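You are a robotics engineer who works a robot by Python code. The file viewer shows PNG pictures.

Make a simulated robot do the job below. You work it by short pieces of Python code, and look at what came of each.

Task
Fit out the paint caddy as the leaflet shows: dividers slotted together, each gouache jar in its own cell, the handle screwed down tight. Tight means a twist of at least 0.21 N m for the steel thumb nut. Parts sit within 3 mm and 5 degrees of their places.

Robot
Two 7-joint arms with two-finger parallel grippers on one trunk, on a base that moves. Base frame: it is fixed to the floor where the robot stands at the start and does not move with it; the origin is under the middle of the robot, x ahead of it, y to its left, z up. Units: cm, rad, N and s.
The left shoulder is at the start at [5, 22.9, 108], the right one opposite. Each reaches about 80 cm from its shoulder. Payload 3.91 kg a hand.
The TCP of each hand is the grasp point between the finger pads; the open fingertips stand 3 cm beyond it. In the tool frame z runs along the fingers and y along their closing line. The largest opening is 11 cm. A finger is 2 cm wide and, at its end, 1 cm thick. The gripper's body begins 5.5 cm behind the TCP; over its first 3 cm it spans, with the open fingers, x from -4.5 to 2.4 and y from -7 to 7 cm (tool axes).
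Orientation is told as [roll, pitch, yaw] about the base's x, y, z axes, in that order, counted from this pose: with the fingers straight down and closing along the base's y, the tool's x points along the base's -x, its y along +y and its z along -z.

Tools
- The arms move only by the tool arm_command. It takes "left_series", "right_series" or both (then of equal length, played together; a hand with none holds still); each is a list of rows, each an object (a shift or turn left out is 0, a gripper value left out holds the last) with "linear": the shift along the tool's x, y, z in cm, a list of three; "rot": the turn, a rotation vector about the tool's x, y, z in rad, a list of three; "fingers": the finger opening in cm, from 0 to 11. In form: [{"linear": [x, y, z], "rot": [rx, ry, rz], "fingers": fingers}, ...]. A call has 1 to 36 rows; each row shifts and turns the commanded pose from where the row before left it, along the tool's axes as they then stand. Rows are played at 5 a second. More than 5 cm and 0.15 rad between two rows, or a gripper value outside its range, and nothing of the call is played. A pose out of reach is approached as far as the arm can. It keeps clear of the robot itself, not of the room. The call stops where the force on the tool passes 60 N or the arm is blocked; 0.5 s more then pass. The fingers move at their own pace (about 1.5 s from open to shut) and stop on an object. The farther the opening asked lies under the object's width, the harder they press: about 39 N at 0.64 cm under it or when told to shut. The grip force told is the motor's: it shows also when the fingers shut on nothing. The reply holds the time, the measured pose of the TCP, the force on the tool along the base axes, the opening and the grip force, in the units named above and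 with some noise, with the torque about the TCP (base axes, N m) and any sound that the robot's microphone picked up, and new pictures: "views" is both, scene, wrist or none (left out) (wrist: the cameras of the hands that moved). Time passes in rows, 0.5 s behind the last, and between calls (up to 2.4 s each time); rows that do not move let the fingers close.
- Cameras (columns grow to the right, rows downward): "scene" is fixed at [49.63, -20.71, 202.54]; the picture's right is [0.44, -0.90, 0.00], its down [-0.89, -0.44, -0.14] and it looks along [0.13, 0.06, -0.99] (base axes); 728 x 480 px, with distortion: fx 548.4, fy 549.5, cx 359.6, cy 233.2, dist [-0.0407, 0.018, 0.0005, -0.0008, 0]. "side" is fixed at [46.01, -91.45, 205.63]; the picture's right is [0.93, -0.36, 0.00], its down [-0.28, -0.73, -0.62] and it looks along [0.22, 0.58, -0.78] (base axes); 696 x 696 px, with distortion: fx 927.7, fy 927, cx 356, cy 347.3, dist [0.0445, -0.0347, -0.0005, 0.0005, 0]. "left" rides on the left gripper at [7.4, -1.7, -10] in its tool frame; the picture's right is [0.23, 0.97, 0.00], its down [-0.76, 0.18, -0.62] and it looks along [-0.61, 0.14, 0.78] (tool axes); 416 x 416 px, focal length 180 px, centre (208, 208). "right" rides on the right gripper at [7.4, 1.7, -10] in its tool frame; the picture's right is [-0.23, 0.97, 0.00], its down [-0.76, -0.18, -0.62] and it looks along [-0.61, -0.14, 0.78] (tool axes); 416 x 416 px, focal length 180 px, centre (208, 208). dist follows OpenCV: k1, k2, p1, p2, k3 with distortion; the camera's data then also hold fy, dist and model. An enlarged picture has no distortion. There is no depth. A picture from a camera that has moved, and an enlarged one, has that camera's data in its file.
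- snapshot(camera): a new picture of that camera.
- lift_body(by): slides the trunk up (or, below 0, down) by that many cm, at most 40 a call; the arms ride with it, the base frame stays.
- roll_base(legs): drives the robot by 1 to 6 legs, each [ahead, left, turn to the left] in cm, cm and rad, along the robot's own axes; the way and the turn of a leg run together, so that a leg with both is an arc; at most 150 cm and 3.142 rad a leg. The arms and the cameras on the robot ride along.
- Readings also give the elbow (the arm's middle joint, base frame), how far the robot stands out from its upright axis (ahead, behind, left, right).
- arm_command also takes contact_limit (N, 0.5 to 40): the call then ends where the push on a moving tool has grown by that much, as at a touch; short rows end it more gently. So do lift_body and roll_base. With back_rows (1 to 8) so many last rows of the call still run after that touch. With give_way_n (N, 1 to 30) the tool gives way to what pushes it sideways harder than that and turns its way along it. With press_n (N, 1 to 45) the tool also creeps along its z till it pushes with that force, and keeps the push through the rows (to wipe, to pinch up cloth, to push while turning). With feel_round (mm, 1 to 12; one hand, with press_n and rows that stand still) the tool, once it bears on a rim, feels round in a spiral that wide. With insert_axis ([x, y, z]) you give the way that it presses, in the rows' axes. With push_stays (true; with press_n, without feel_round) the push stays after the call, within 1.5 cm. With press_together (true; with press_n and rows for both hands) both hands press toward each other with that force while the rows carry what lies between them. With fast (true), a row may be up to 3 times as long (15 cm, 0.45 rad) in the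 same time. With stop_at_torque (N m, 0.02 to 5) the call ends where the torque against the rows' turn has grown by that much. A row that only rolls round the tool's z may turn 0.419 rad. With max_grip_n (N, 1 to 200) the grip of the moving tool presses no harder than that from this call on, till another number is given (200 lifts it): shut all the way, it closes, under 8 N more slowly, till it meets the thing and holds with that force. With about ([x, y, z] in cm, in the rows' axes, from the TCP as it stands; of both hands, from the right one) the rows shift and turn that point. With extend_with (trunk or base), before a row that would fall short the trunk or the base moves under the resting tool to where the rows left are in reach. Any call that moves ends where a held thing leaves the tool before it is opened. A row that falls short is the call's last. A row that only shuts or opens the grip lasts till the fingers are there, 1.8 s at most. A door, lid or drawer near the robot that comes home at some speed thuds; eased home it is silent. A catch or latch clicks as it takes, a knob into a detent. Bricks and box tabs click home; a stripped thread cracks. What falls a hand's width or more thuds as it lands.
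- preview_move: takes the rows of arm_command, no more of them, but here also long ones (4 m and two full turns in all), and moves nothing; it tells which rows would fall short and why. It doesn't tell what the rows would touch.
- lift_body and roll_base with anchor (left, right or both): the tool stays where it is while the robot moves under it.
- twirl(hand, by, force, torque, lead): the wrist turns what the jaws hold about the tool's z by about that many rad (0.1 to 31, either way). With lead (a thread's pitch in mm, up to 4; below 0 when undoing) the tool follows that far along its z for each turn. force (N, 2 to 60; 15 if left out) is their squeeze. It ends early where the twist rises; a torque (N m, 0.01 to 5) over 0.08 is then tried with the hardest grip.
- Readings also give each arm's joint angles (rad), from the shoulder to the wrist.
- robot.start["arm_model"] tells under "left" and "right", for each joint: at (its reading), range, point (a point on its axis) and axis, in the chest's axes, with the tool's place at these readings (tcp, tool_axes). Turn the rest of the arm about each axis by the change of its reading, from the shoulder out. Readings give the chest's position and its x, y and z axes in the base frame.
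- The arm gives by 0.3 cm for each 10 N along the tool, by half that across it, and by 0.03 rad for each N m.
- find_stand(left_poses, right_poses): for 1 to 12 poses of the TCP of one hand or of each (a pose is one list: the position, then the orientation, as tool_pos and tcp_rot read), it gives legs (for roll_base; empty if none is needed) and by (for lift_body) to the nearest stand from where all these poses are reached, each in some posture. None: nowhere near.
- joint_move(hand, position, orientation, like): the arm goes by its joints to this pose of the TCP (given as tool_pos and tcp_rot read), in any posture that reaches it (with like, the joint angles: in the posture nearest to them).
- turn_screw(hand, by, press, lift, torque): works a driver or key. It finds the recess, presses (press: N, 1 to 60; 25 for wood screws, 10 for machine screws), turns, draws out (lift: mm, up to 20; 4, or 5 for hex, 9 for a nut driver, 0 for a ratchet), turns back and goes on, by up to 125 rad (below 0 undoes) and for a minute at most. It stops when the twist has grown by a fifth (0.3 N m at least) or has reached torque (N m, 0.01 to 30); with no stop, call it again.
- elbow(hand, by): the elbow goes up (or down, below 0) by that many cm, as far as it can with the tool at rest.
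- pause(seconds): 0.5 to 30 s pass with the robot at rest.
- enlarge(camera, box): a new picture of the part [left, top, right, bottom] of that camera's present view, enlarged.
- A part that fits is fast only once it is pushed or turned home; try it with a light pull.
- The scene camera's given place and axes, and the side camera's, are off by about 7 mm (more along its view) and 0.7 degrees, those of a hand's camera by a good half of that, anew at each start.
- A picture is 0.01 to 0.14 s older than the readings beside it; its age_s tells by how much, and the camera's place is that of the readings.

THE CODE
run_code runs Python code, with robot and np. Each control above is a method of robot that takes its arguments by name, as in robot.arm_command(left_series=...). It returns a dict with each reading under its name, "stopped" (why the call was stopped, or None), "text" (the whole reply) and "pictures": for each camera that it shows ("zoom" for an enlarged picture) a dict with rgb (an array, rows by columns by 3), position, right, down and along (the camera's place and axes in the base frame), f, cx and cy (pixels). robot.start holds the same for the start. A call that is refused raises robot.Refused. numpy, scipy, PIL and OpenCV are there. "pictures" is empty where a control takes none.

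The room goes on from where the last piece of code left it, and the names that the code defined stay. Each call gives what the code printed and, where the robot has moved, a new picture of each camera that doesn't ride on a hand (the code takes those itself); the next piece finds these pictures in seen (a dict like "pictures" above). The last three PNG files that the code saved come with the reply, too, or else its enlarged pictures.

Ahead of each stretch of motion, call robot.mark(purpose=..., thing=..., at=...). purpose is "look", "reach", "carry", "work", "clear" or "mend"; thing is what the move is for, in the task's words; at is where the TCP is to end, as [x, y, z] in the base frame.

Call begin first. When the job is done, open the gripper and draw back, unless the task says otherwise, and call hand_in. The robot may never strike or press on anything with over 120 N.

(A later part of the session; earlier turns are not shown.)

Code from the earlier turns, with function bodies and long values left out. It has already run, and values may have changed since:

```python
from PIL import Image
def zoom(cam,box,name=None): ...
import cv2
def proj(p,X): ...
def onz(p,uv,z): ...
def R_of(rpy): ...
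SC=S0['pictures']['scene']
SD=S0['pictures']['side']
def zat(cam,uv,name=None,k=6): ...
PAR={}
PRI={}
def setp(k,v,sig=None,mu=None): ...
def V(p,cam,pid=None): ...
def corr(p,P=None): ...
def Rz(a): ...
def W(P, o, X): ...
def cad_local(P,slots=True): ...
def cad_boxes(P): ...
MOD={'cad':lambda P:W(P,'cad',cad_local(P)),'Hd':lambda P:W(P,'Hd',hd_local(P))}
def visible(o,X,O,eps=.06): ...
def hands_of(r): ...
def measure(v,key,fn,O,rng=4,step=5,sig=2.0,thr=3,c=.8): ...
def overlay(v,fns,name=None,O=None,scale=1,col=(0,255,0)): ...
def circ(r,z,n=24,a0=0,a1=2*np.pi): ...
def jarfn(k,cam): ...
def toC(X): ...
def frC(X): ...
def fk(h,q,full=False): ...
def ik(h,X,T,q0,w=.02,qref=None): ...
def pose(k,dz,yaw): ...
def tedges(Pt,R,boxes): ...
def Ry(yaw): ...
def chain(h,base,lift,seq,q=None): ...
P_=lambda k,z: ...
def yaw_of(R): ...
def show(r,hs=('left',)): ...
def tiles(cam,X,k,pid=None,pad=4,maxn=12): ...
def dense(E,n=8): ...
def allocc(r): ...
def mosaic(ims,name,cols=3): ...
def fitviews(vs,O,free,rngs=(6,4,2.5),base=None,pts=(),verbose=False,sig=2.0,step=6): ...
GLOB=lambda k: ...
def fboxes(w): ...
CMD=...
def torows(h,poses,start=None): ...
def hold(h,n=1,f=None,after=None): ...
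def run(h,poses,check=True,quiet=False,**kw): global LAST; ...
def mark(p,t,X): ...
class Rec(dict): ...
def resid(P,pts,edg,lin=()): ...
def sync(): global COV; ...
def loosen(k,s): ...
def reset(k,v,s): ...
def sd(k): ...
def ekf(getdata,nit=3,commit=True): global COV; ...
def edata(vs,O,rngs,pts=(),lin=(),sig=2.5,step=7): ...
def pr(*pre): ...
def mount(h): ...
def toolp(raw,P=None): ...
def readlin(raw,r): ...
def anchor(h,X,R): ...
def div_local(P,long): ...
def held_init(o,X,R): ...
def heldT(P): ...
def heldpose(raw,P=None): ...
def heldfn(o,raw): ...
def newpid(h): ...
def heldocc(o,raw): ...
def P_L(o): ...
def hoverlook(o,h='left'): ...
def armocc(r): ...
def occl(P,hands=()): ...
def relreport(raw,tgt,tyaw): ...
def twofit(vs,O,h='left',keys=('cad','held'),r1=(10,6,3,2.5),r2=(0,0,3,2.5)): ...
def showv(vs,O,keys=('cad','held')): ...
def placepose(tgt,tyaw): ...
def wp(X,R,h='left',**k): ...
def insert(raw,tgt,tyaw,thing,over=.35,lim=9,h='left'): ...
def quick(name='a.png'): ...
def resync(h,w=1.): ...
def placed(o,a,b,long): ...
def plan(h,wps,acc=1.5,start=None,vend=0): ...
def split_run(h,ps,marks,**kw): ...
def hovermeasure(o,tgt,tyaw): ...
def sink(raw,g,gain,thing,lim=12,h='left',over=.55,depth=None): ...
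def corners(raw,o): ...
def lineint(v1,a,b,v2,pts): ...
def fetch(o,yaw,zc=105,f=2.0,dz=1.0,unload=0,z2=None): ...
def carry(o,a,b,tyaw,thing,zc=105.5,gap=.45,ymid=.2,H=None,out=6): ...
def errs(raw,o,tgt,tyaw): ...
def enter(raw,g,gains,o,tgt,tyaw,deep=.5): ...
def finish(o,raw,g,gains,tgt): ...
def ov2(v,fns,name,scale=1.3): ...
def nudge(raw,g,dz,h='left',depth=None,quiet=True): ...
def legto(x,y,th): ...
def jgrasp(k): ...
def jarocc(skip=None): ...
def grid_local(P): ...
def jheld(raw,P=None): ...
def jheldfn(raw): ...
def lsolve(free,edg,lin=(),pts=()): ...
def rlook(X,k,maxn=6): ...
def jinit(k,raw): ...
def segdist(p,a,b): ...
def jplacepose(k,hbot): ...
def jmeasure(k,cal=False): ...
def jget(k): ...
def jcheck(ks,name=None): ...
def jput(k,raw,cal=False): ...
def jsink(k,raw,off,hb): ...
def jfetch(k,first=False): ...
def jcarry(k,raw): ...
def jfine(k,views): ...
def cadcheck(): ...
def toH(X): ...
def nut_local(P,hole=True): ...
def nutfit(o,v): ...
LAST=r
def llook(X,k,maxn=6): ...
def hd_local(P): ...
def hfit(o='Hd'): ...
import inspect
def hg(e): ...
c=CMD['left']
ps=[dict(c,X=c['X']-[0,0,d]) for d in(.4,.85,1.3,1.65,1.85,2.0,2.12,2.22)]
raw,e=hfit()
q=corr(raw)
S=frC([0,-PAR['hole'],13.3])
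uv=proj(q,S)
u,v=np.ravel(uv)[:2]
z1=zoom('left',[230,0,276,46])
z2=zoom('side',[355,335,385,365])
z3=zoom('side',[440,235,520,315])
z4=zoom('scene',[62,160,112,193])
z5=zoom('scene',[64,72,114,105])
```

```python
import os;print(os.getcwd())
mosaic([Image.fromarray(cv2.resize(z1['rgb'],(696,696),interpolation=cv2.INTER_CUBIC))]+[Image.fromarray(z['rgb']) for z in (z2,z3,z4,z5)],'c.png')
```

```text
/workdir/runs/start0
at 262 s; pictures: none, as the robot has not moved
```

View /workdir/runs/start0/c.png

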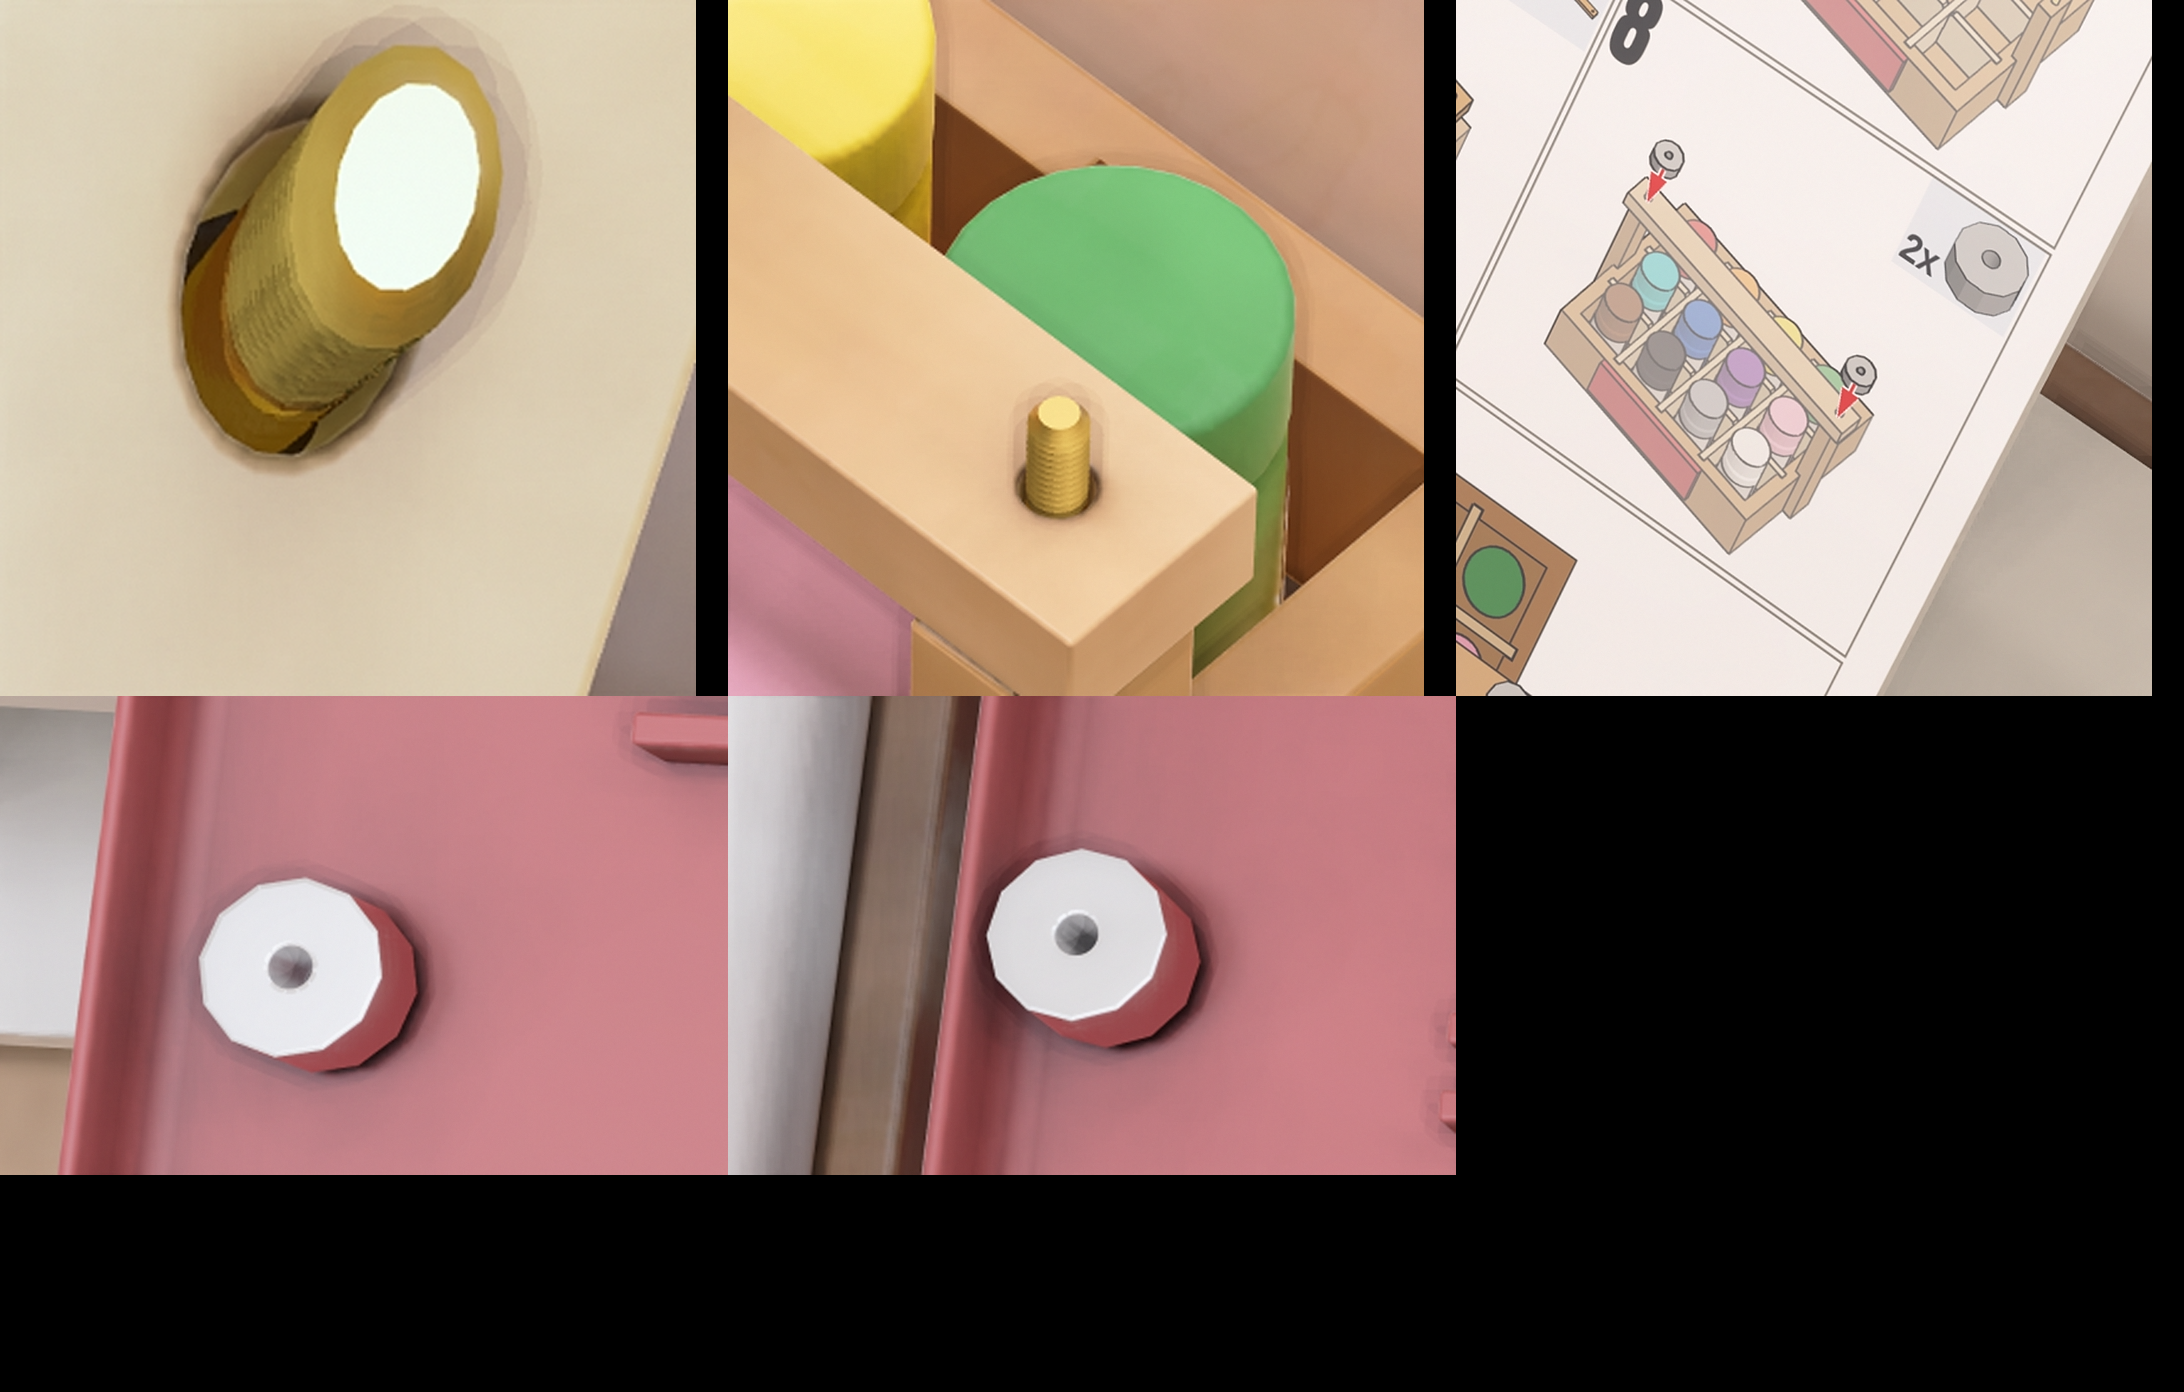

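```python
# stud tip in the wrist picture vs model (no motion)
zz=V(z1,'left',raw['pid']);im=zz['rgb'].astype(float);m=(im.min(2)>235);ys,xs=np.nonzero(m);uv=np.array([xs.mean()+.5,ys.mean()+.5])
print('right stud tip',toC(onz(corr(zz),uv,PAR['zt']+PAR['Hs'])))
print('right stud tip if 0.1 higher',toC(onz(corr(zz),uv,PAR['zt']+PAR['Hs']+.1)))
anchor('left',*toolp(raw));c=CMD['left']
yN2=PAR['N2_yaw']+np.pi/2;Xh=W(PAR,'N2',[0,0,3.4+3.2]);print(Xh,yN2)
up=c['X']+[0,0,5.0]
mark('clear','handle',up)
ps=hold('left',2,f=4.4)
r=run('left',ps,quiet=True);print(r['text'][:400])
c=CMD['left']
mid=up+(Xh-up)*.45;mid[2]=up[2]-.5
ps=plan('left',[dict(X=up,r=2.0,v=2.5),dict(X=mid,yaw=(c['yaw']+yN2)/2,tilt=(0,0),r=10),dict(X=Xh+[0,0,2.5],yaw=yN2,r=2.5),dict(X=Xh,v=2)])
print(len(ps));print(np.array([toC(p['X']) for p in ps]))
print(robot.preview_move(left_series=torows('left',ps))['text'])
```

```text
right stud tip [ -0.02  -11.608  13.977]
right stud tip if 0.1 higher [ -0.005 -11.589  14.077]
  anchor by [0.006 0.123 0.347] [ 0.002 -0.007  0.003]
[46.686 44.327 91.972] 1.6637527011418027
  rows 2 off cmd [-0.12   0.039  0.044] [0.002 0.003 0.   ] None
time: 262.8
left_tool_pos: [74.32, -5.47, 99.94]
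left_tcp_rot: [-0.001, -0.005, 2.009]
left_force: [0.5, 0.4, 1.6]
left_mean force: [0.24, -0.15, 0.09]
left_torque: [0.02, 0.01, -0.01]
left_width: 4.42
left_grip_force: 0.1
left_joint angles: [1.838, 0.412, -1.635, 1.326, -1.346, 1.674, -0.161]
left_elbow: [55.9, 17.98, 115.27]
right_tool_pos: [49.65, -40.18, 106.02]
right_tcp_rot: [-0.005, 0.002, 
20
[[ 0.068 -2.107 15.827]
 [ 0.068 -2.105 18.028]
 [-0.074 -0.089 19.847]
 [-0.357  3.94  19.768]
 [-0.655  8.177 19.686]
 [-0.946 12.318 19.605]
 [-1.194 15.842 19.497]
 [-1.437 19.299 19.228]
 [-1.678 22.738 18.784]
 [-1.918 26.149 18.167]
 [-2.155 29.526 17.377]
 [-2.389 32.858 16.418]
 [-2.657 36.662 15.212]
 [-2.941 40.703 13.931]
 [-3.225 44.743 12.65 ]
 [-3.507 48.767 11.374]
 [-3.746 52.163 10.297]
 [-3.905 54.431  9.116]
 [-3.931 54.796  7.597]
 [-3.931 54.796  6.963]]
every row is in reach
at 263 s; pictures: scene, side
```

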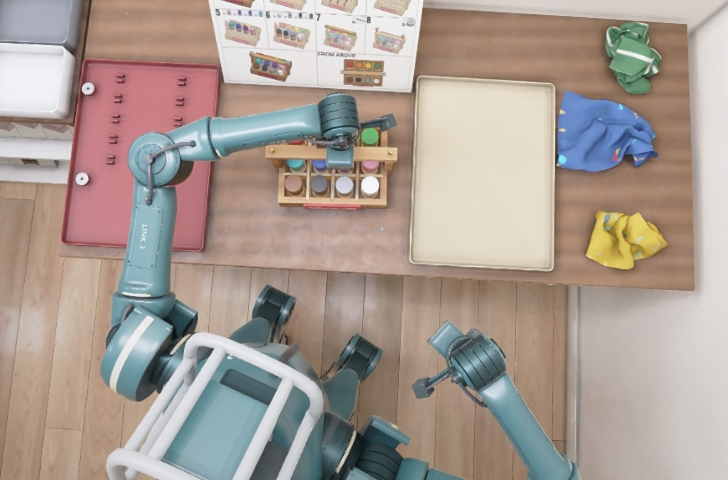

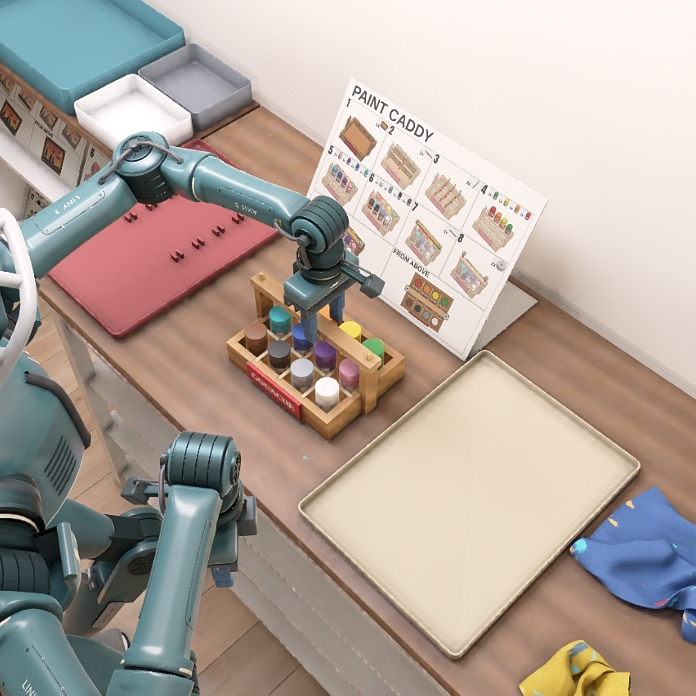

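```python
c=CMD['left'];yN2=PAR['N2_yaw']+4*np.pi/6
ps=plan('left',[dict(X=up,r=2.0,v=2.5),dict(X=mid,yaw=(c['yaw']+yN2)/2,tilt=(0,0),r=10),dict(X=Xh+[0,0,2.5],yaw=yN2,r=2.5),dict(X=Xh,v=2)])
mark('reach','thumb nut',W(PAR,'N2',[0,0,3.4]))
r=run('left',ps+hold('left',1,after=ps[-1]))
raw,lin,_=llook(None,0);q=corr(raw);uv=proj(q,W(PAR,'N2',[0,0,1.0]));print(uv)
vz=V(zat('left',uv,k=4),'left',raw['pid'])
mosaic([ov2(raw,[lambda P:W(P,'N2',nut_local(P)+[0,0,P['nh']])],None,1.6),ov2(vz,[lambda P:W(P,'N2',nut_local(P)+[0,0,P['nh']])],None,1.6)],'a.png')
```

```text
t 267.2 stopped None
left pos [46.72, 44.32, 91.82] rot [0.005, -0.005, 2.187] F [0.5, 0.0, -0.5] T [-0.01, -0.03, 0.04] w 4.42 g 0.1 
  q [1.648, 2.009, -1.524, 1.824, -1.576, 1.7, -1.086] elbow [17.52, 38.33, 107.31] chest [21.04, -13.58, 108.08]
["left joints allow a turn about the tool's z of: [1.92, -4.014]", 'stops so far: 1']
  rows 21 off cmd [ 0.034 -0.007 -0.152] [ 0.001  0.007 -0.   ] None
[206.413 164.448]
at 267 s; pictures: scene, side, a.png
```

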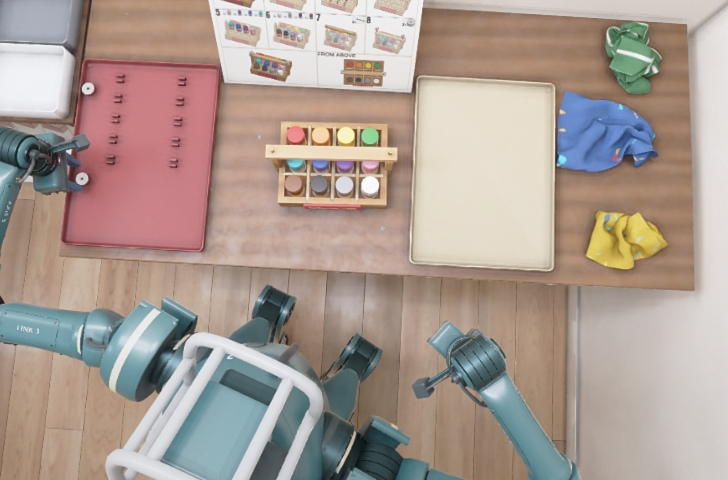

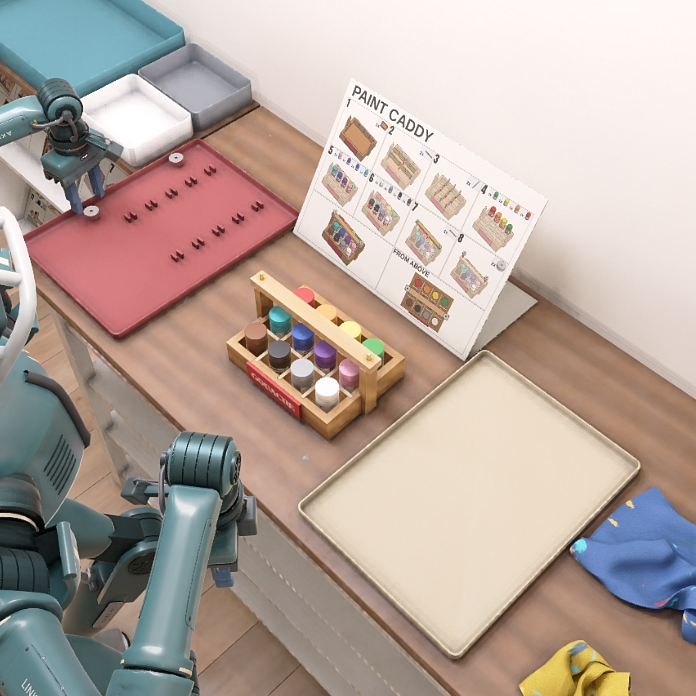

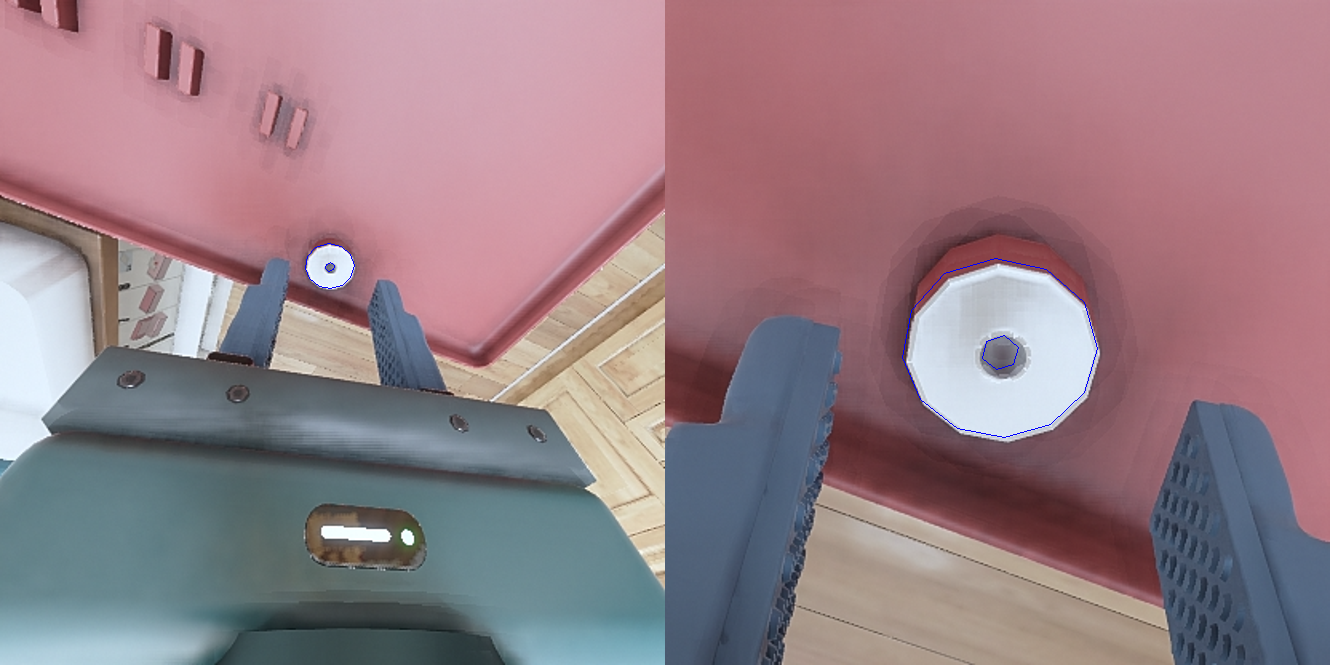

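```python
def nutlook(o,name='a.png'):
    raw,lin,_=llook(None,0);q=corr(raw);vz=V(zat('left',proj(q,W(PAR,o,[0,0,1.0])),k=5),'left',raw['pid'])
    top=lambda P:W(P,o,nut_local(P,False)+[0,0,P['nh']])
    for k,s in[(o+'_x',.15),(o+'_y',.15),(o+'_yaw',.05),('nh',.05),('nr',.02),('nb',.3)]: PRI[k]=(PAR[k],s)
    def bot(P):
        E=W(P,o,nut_local(P,False)+[0,0,P['nb']]);c=W(PAR,o,[0,0,0]);m=W(PAR,o,nut_local(PAR,False)).mean(1)-c;d=q['position']-c;d[2]=0;d/=np.linalg.norm(d);return E[m@d/1.3>.6]
    for rng in(8,5,3):
        E=[e for e in[measure(vz,'n',top,[],rng=rng,thr=8,c=1.5,sig=1.5,step=5),measure(vz,'nb',bot,[],rng=rng,thr=2,c=1.5,sig=2,step=5)] if e]
        rr=lsolve(lambda k:k.startswith((o+'_',raw['pid']+'_')) or k in('nh','nr','nb'),E,[lin])
    X,R=toolp(raw);loc=R.T@(W(PAR,o,[0,0,PAR['nh']])-X)
    print({k:round(float(PAR[k]),3) for k in(o+'_x',o+'_y',o+'_yaw','nh','nr','nb')},rr.cost,'top in tool',loc,'tool',X,'dyaw',(PAR[o+'_yaw']-yaw_of(R)+np.pi/12)%(np.pi/6)-np.pi/12)
    ov2(vz,[top,bot],name,2.);return raw
raw=nutlook('N2')
```

```text
{'N2_x': 46.62, 'N2_y': 44.342, 'N2_yaw': 0.097, 'nh': 1.579, 'nr': 1.355, 'nb': 0.493} 3.9346899895767065 top in tool [ 0.049 -0.006  4.978] tool [46.622 44.367 91.93 ] dyaw 0.005559403538031249
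at 267 s; pictures: a.png
```

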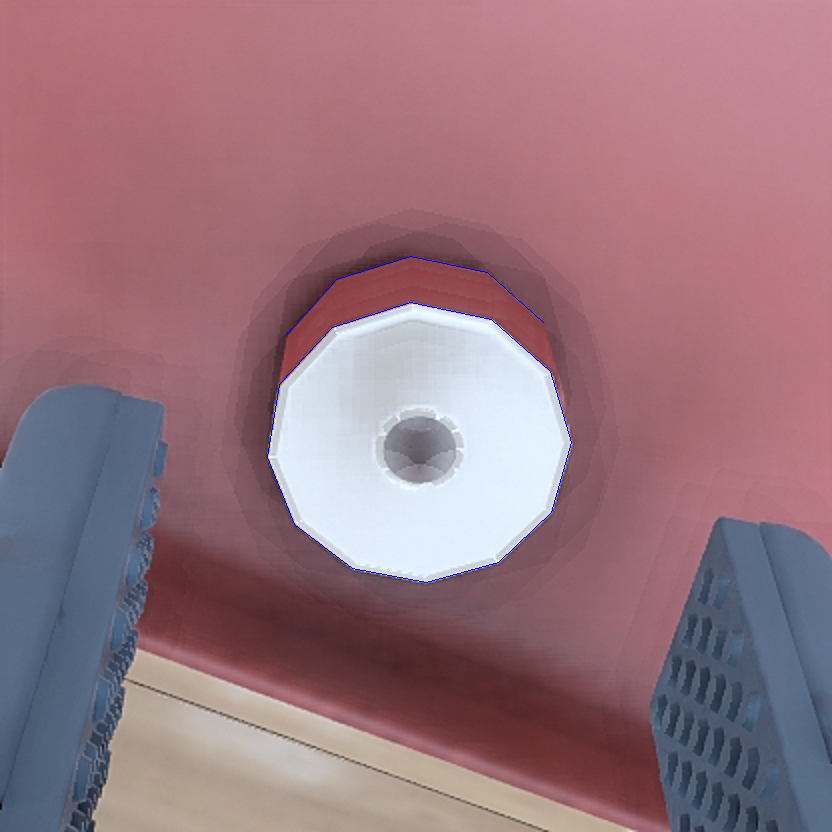

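```python
X,R=toolp(raw);anchor('left',X,R);c=CMD['left']
G=W(PAR,'N2',[0,0,3.42]);print(G-X)
ps=plan('left',[dict(X=G,v=1.0)],acc=.8)
for p in ps: p['R']=c['R'];p['yaw']=c['yaw']
r=run('left',ps+hold('left',1,after=ps[-1]),contact_limit=5)
if not r['stopped']:
    raw=nutlook('N2')
```

```text
anchor by [-0.064  0.04  -0.042] [ 0.002  0.007 -0.002]
[-0.001 -0.025 -3.138]
t 269.0 stopped None
left pos [46.61, 44.26, 88.89] rot [0.005, -0.005, 2.187] F [0.1, -0.3, 0.2] T [-0.01, -0.02, 0.01] w 4.42 g 0.1 
  q [1.62, 2.018, -1.606, 1.831, -1.592, 1.592, -1.086] elbow [17.28, 38.28, 107.62] chest [21.04, -13.58, 108.08]
["left joints allow a turn about the tool's z of: [1.92, -4.014]", 'stops so far: 1']
  rows 6 off cmd [-0.01  -0.082  0.098] [-0.001  0.     0.002] None
{'N2_x': 46.586, 'N2_y': 44.319, 'N2_yaw': 0.096, 'nh': 1.583, 'nr': 1.359, 'nb': 0.482} 1.8865478490251508 top in tool [ 0.036 -0.072  1.93 ] tool [46.52  44.302 88.885] dyaw 0.0037635977195899506
at 269 s; pictures: scene, side, a.png
```

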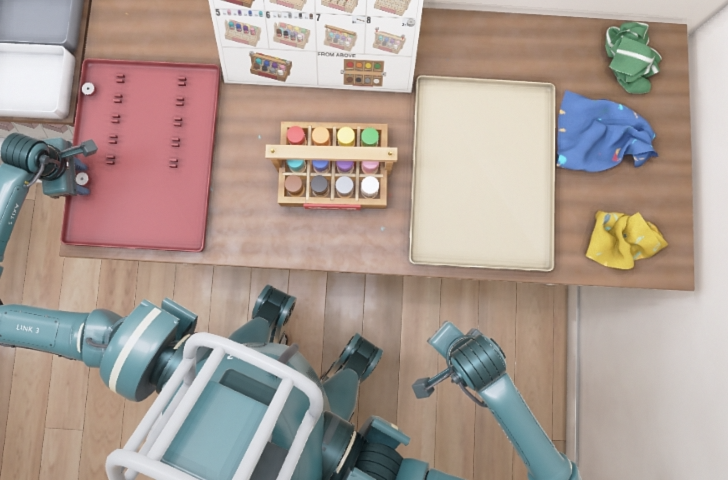

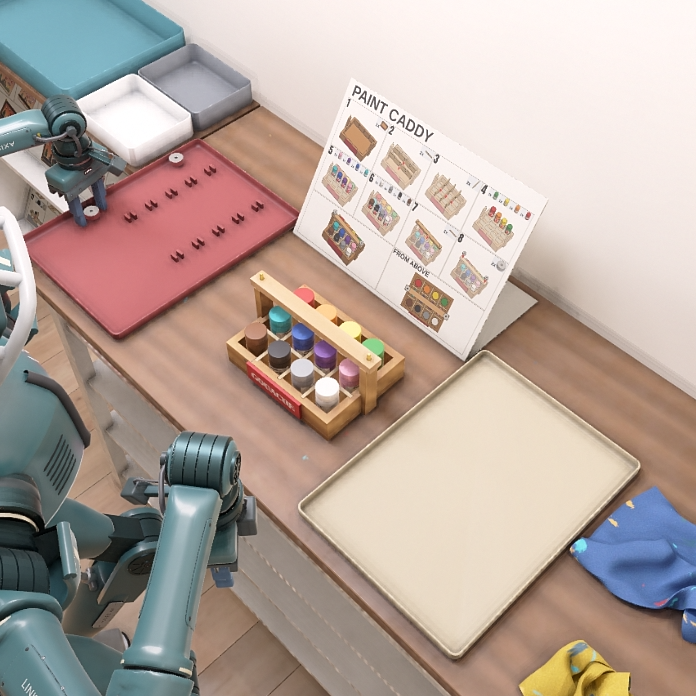

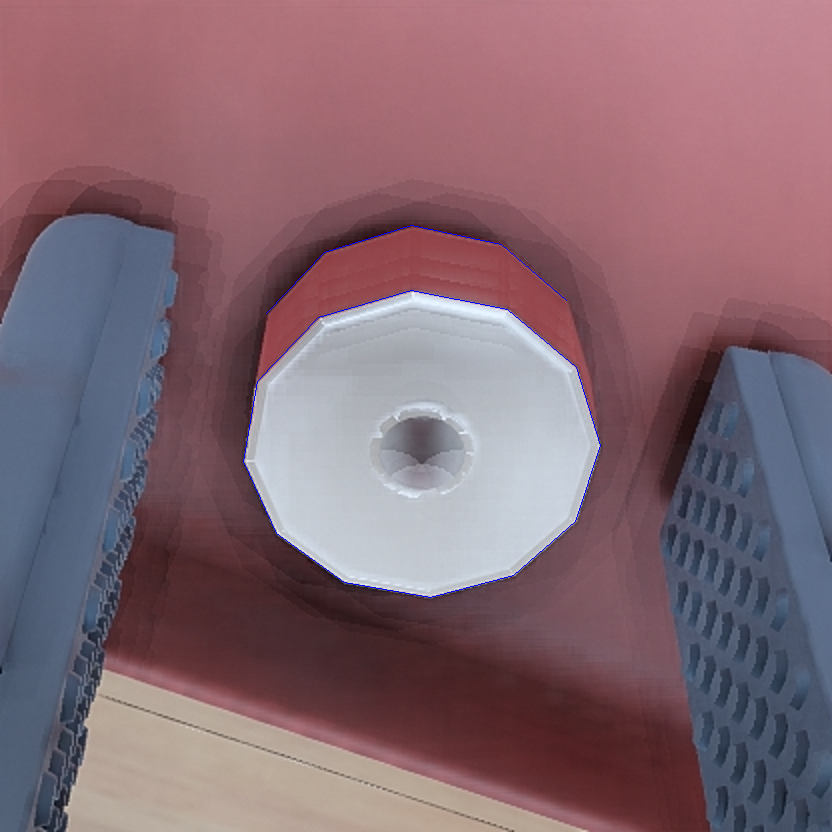

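```python
r=run('left',hold('left',2,f=0),max_grip_n=30)
raw=nutlook('N2')
```

```text
t 270.2 stopped None
left pos [46.6, 44.27, 88.89] rot [0.007, 0.002, 2.186] F [-0.2, 0.5, -0.5] T [-0.02, 0.02, 0.02] w 2.51 g 26.9 
  q [1.62, 2.019, -1.606, 1.827, -1.585, 1.59, -1.093] elbow [17.23, 38.38, 107.33] chest [21.04, -13.58, 108.08]
["left joints allow a turn about the tool's z of: [1.92, -4.014]", 'stops so far: 1']
  rows 2 off cmd [-0.02  -0.072  0.098] [-0.008 -0.002  0.001] None
{'N2_x': 46.502, 'N2_y': 44.256, 'N2_yaw': 0.225, 'nh': 1.581, 'nr': 1.355, 'nb': 0.504} 14.21161571288346 top in tool [0.08  0.025 1.856] tool [46.484 44.346 88.809] dyaw 0.13360075774449726
at 270 s; pictures: scene, side, a.png
```

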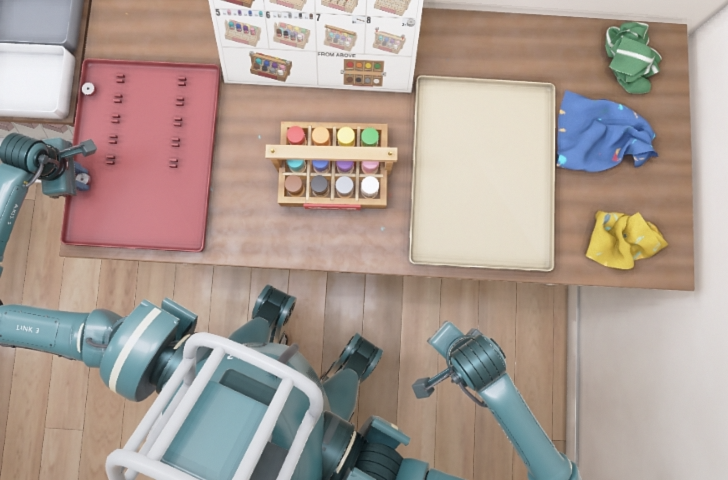

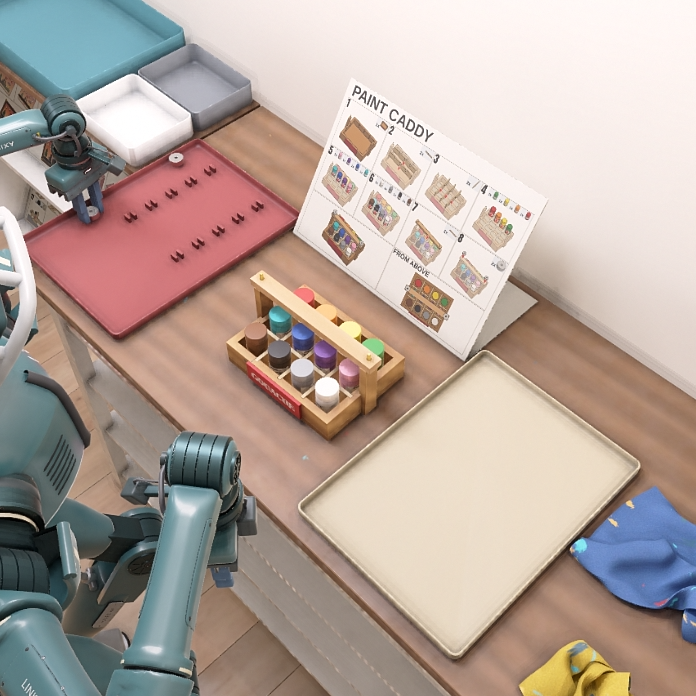

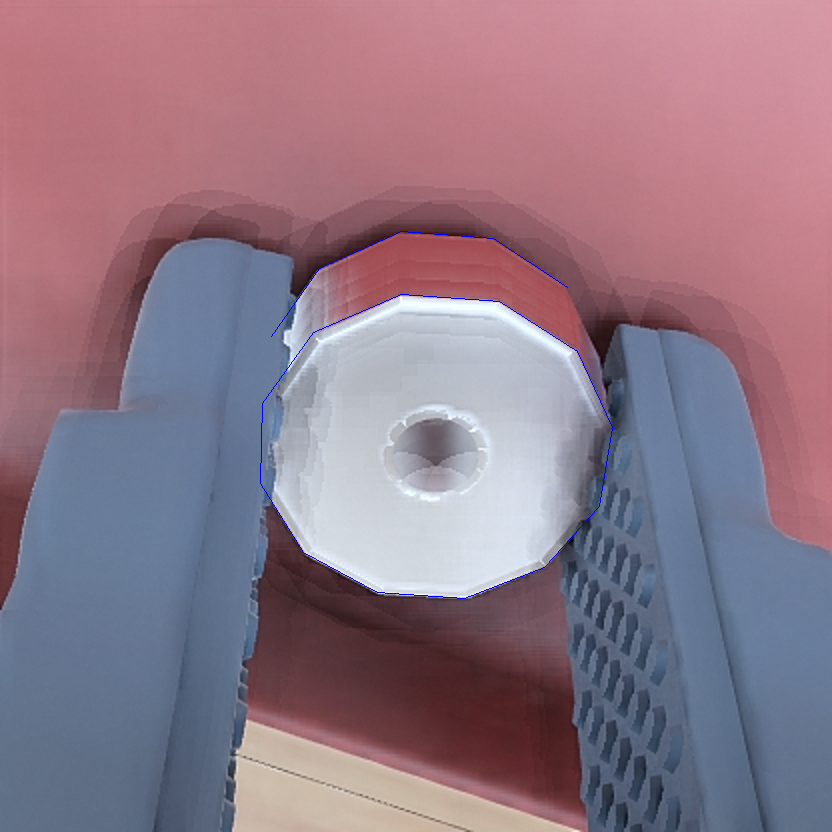

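```python
ims=[];VS={}
for s in(1,-1):
    for cam,cc in(('scene',SC),('side',SD)):
        S=frC([0,s*PAR['hole'],PAR['Hs']]);uv=proj(corr(cc),S);w,h=(36,24) if cam=='scene' else (30,30)
        l,t=int(uv[0]-w/2),int(uv[1]-h/2);v=V(zoom(cam,[l,t,l+w,t+h]),cam);VS[s,cam]=v
        Rc=Rz(PAR['cad_yaw']);hd=hd_local(PAR)@(Rz(PAR['cad_yaw']+np.pi/2)).T+frC([0,0,PAR['Hp']])
        im=ov2(v,[circ(.19,0,16)+S,hd],None,1.);ims.append(im)
mosaic(ims,'a.png',2)
```

```text
at 270 s; pictures: a.png
```

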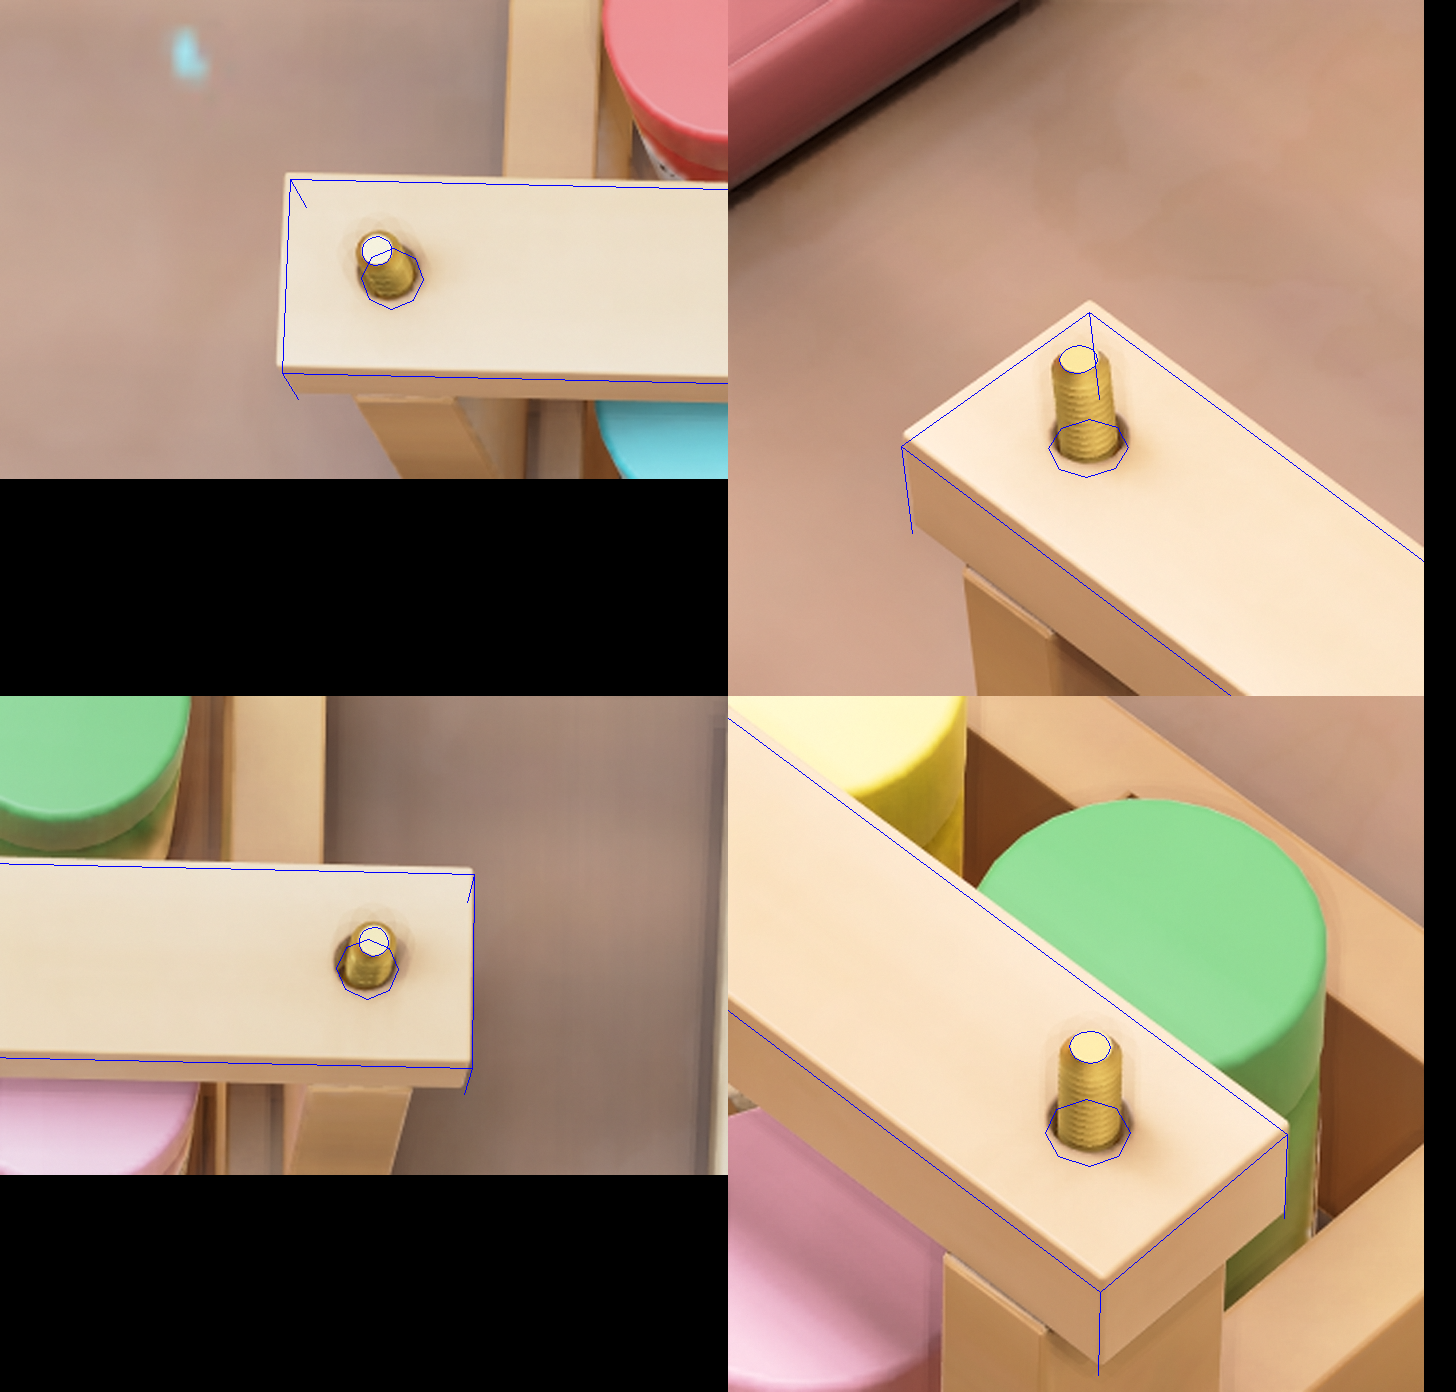

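```python
def studpose(s,h,yaw,loc):
    R=R_of([0,0,yaw]);return frC([0,s*PAR['hole'],PAR['Hs']+h])-R@loc,R
loc=np.array([.07,.01,1.9+1.58]);yS=PAR['cad_yaw']+np.pi
Xs,Rs=studpose(1,.6,yS,loc);print(Xs)
anchor('left',*toolp(raw));c=CMD['left']
up=c['X']+[0,0,4.5];pre=Xs+[0,0,2.2];far=pre+(up-pre)*.3;far[2]=pre[2]
ps=plan('left',[dict(X=up,r=2.5,v=2.5,yaw=c['yaw']+.05),dict(X=far,yaw=yS-.4,tilt=(0,0),r=8),dict(X=pre,yaw=yS,r=1.5,v=3.5),dict(X=Xs,v=1.2)])
print(np.array([list(toC(p['X']))+[p['yaw']] for p in ps]))
mark('carry','thumb nut',Xs-[0,0,.7])
r=run('left',ps+hold('left',1,after=ps[-1]))
raw,lin,_=llook(None,0);vz=V(zat('left',proj(corr(raw),toolp(raw)[0]+toolp(raw)[1]@[0,0,2.4]),k=5),'left',raw['pid'])
mosaic([ov2(raw,[MOD['cad'],MOD['grid']],None,1.7),ov2(vz,[],None,1.7)],'a.png')
```

```text
[ 68.489   6.873 103.066]
  anchor by [-0.136  0.004  0.018] [-0.008 -0.003  0.001]
[[-4.106 54.899  4.711  2.196]
 [-4.093 54.759  6.931  2.225]
 [-3.892 52.601  9.207  2.308]
 [-3.55  48.938 10.653  2.422]
 [-3.189 45.074 12.179  2.542]
 [-2.829 41.21  13.704  2.663]
 [-2.469 37.345 15.23   2.783]
 [-2.113 33.532 16.735  2.902]
 [-1.808 30.264 17.988  3.003]
 [-1.506 27.021 19.001  3.104]
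 [-1.196 23.707 19.746  3.207]
 [-0.882 20.338 20.174  3.311]
 [-0.57  16.996 20.257  3.414]
 [-0.286 13.951 20.257  3.508]
 [-0.095 11.898 19.891  3.571]
 [-0.07  11.63  18.671  3.58 ]
 [-0.07  11.63  18.057  3.58 ]]
t 274.3 stopped None
left pos [68.85, 6.7, 103.04] rot [-0.004, 0.002, -2.704] F [-0.3, -0.2, 0.1] T [-0.03, 0.04, -0.01] w 2.51 g 26.4 
  q [1.902, 0.815, -1.574, 1.667, -1.321, 1.787, 1.368] elbow [50.05, 28.92, 115.24] chest [21.02, -13.68, 107.7]
["left joints allow a turn about the tool's z of: [4.363, -1.571]", 'stops so far: 1']
  rows 18 off cmd [ 0.361 -0.173 -0.026] [ 0.004 -0.    -0.   ] None
at 274 s; pictures: scene, side, a.png
```

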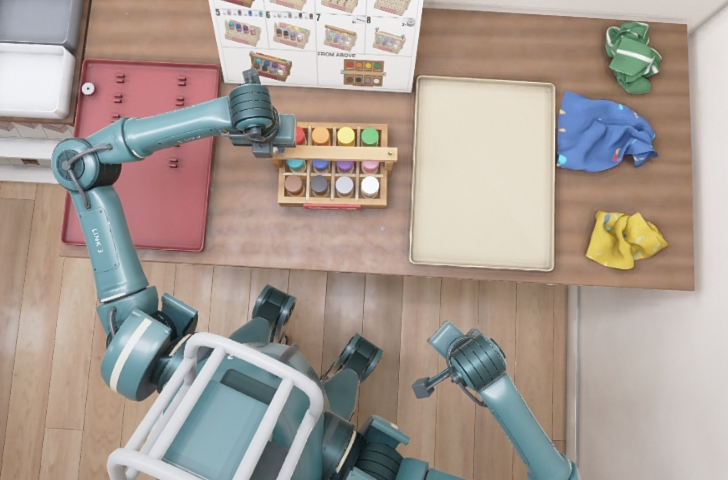

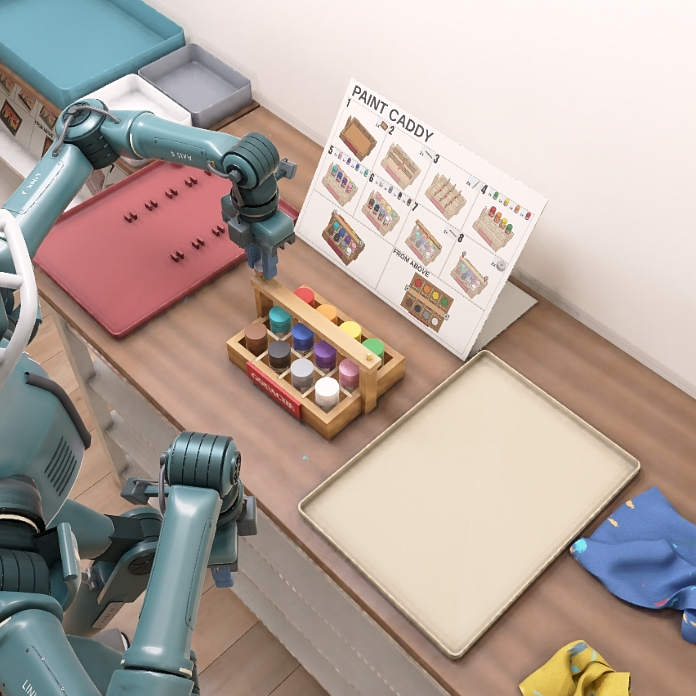

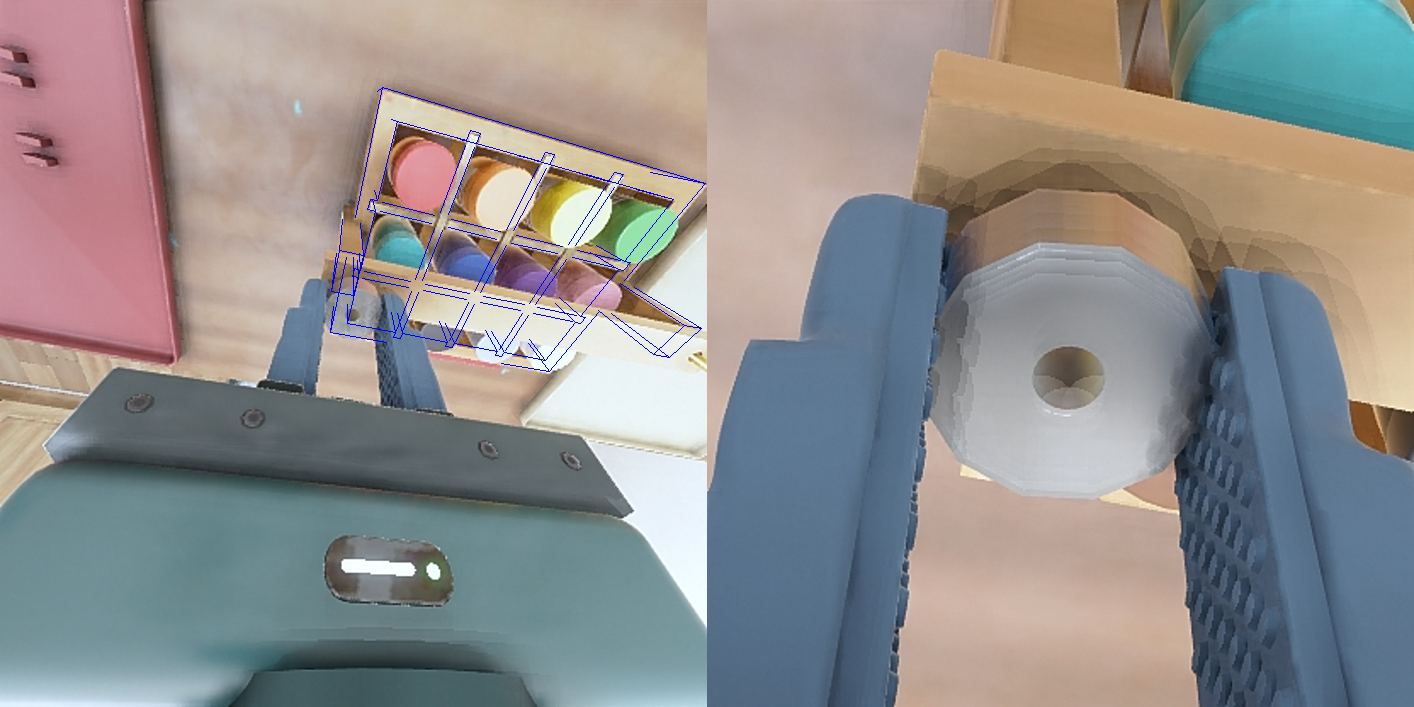

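```python
for k,v,s in[('S_a',.08,.2),('S_b',.05,.2),('S_z',0,.1),('S_w',0,.01)]: setp(k,v,s)
def seat(P): return (hd_local(P))@(Rz(P['cad_yaw']+np.pi/2+P['S_w'])).T+frC([P['S_a'],P['S_b'],P['Hp']+P['S_z']])
def seatocc(): return [(frC([PAR['S_a'],PAR['S_b'],PAR['Hp']+PAR['S_z']]),Rz(PAR['cad_yaw']+np.pi/2+PAR['S_w']),(-PAR['hL'],PAR['hL'],-PAR['hw'],PAR['hw'],0,PAR['hh']))]
seat12=lambda P:seat(P)[:-16]
for rng in(10,6,4):
    E=[e for v in VS.values() for e in[measure(v,'seat',seat12,seatocc(),rng=rng,thr=2,c=2,sig=3,step=9)] if e]
    rr=lsolve(lambda k:k.startswith('S_'),E)
print({k:round(float(PAR[k]),4) for k in PAR if k.startswith('S_')},rr.cost)
def nutT(raw,P):
    X,R=toolp(raw,P);return X+R@[P['u_x'],P['u_y'],P['u_z']],R@cv2.Rodrigues(np.array([P['u_r'],P['u_p'],0.]))[0]@Rz(P['u_w'])@np.diag([-1.,1,-1])
def nutinit(x,y,z,w):
    for k,v,s in[('u_x',x,.1),('u_y',y,.1),('u_z',z,.07),('u_r',0,.015),('u_p',0,.03),('u_w',w,.1)]: setp(k,v,s)
def nfit(s,show_=True):
    raw,lin,_=llook(None,0);O=allocc(LAST)+jarocc()+seatocc();q=corr(raw)
    c,R=nutT(raw,PAR);O+=[(c,R@Rz(a),(-1.3,1.3,-1.3,1.3,-1.1,0)) for a in(0,.785)]
    X=dense(np.concatenate([MOD['cad'](PAR),MOD['grid'](PAR),seat12(PAR)]));vs=tiles('left',X[visible(q['position'],X,O)],2.8,raw['pid'],maxn=6)[1]
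    vz=V(zat('left',proj(q,c-[0,0,.4]),k=6),'left',raw['pid'])
    m=(nut_local(PAR,False).mean(1)@R.T)@toolp(raw)[1]   # edge middles in tool axes
    def held(P):
        c,R=nutT(raw,P);L=nut_local(P,False)
        return np.concatenate([L[abs(m[:,1])<1.12],L[m[:,0]>.8]+[0,0,P['nb']-P['nh']],circ(P['nbr'],-.03,12)])@R.T+c
    for i,rng in enumerate((10,6,4,2.5)):
        E=[e for v in vs for ob,f in(('cad',MOD['cad']),('grid',MOD['grid']),('seat',seat12)) for e in[measure(v,ob,f,O,rng=rng,thr=4,c=max(1,rng/3),sig=2.5,step=7)] if e]
        E+=[e for e in[measure(vz,'u',held,[],rng=max(rng*.8,3),thr=1.5,c=1.5,sig=1.5,step=5)] if e]
        rr=lsolve(lambda k:k.startswith(('u_',raw['pid']+'_')),E,[lin])
    c,R=nutT(raw,PAR);b=toC(c-R[:,2]*PAR['nh'])-[0,s*PAR['hole'],PAR['Hs']];ax=Rz(-PAR['cad_yaw'])@R[:,2]
    Xt,Rt=toolp(raw)
    print({k:round(float(PAR[k]),3) for k in PAR if k.startswith('u_')},round(rr.cost,1));print('nut bottom vs stud tip',b,'nut axis',ax,'| tool axis',Rz(-PAR['cad_yaw'])@-Rt[:,2],'TCP vs stud',toC(Xt)-[0,s*PAR['hole'],PAR['Hs']])
    if show_: mosaic([overlay(v,[MOD['cad'],MOD['grid'],seat12],None,O) for v in vs[:5]]+[ov2(vz,[held],None,1)],'a.png')
    return raw,b,ax
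setp('nbr',.335,.01);nutinit(.08,.02,1.9,-.13)
raw,b,ax=nfit(1)
S=frC([0,PAR['hole'],PAR['Hs']+1]);uv=proj(corr(SD),S);zz=V(zoom('side',[int(uv[0]-22),int(uv[1]-22),int(uv[0]+22),int(uv[1]+22)]),'side')
c,R=nutT(raw,PAR);ov2(zz,[nut_local(PAR,False)@R.T+c,(nut_local(PAR,False)+[0,0,PAR['nb']-PAR['nh']])@R.T+c,circ(.19,0,12)+frC([0,PAR['hole'],PAR['Hs']])],'b.png',1.2)
```

```text
{'S_a': 0.0801, 'S_b': 0.0552, 'S_z': 0.0649, 'S_w': -0.0002} 20.761757697236213
{'u_x': 0.08, 'u_y': 0.028, 'u_z': 1.87, 'u_r': 0.014, 'u_p': -0.005, 'u_w': -0.145} 31.9
nut bottom vs stud tip [ 0.266 -0.236  0.392] nut axis [ 0.002 -0.019  1.   ] | tool axis [-0.002 -0.005  1.   ] TCP vs stud [ 0.185 -0.247  3.843]
at 274 s; pictures: a.png, b.png
```

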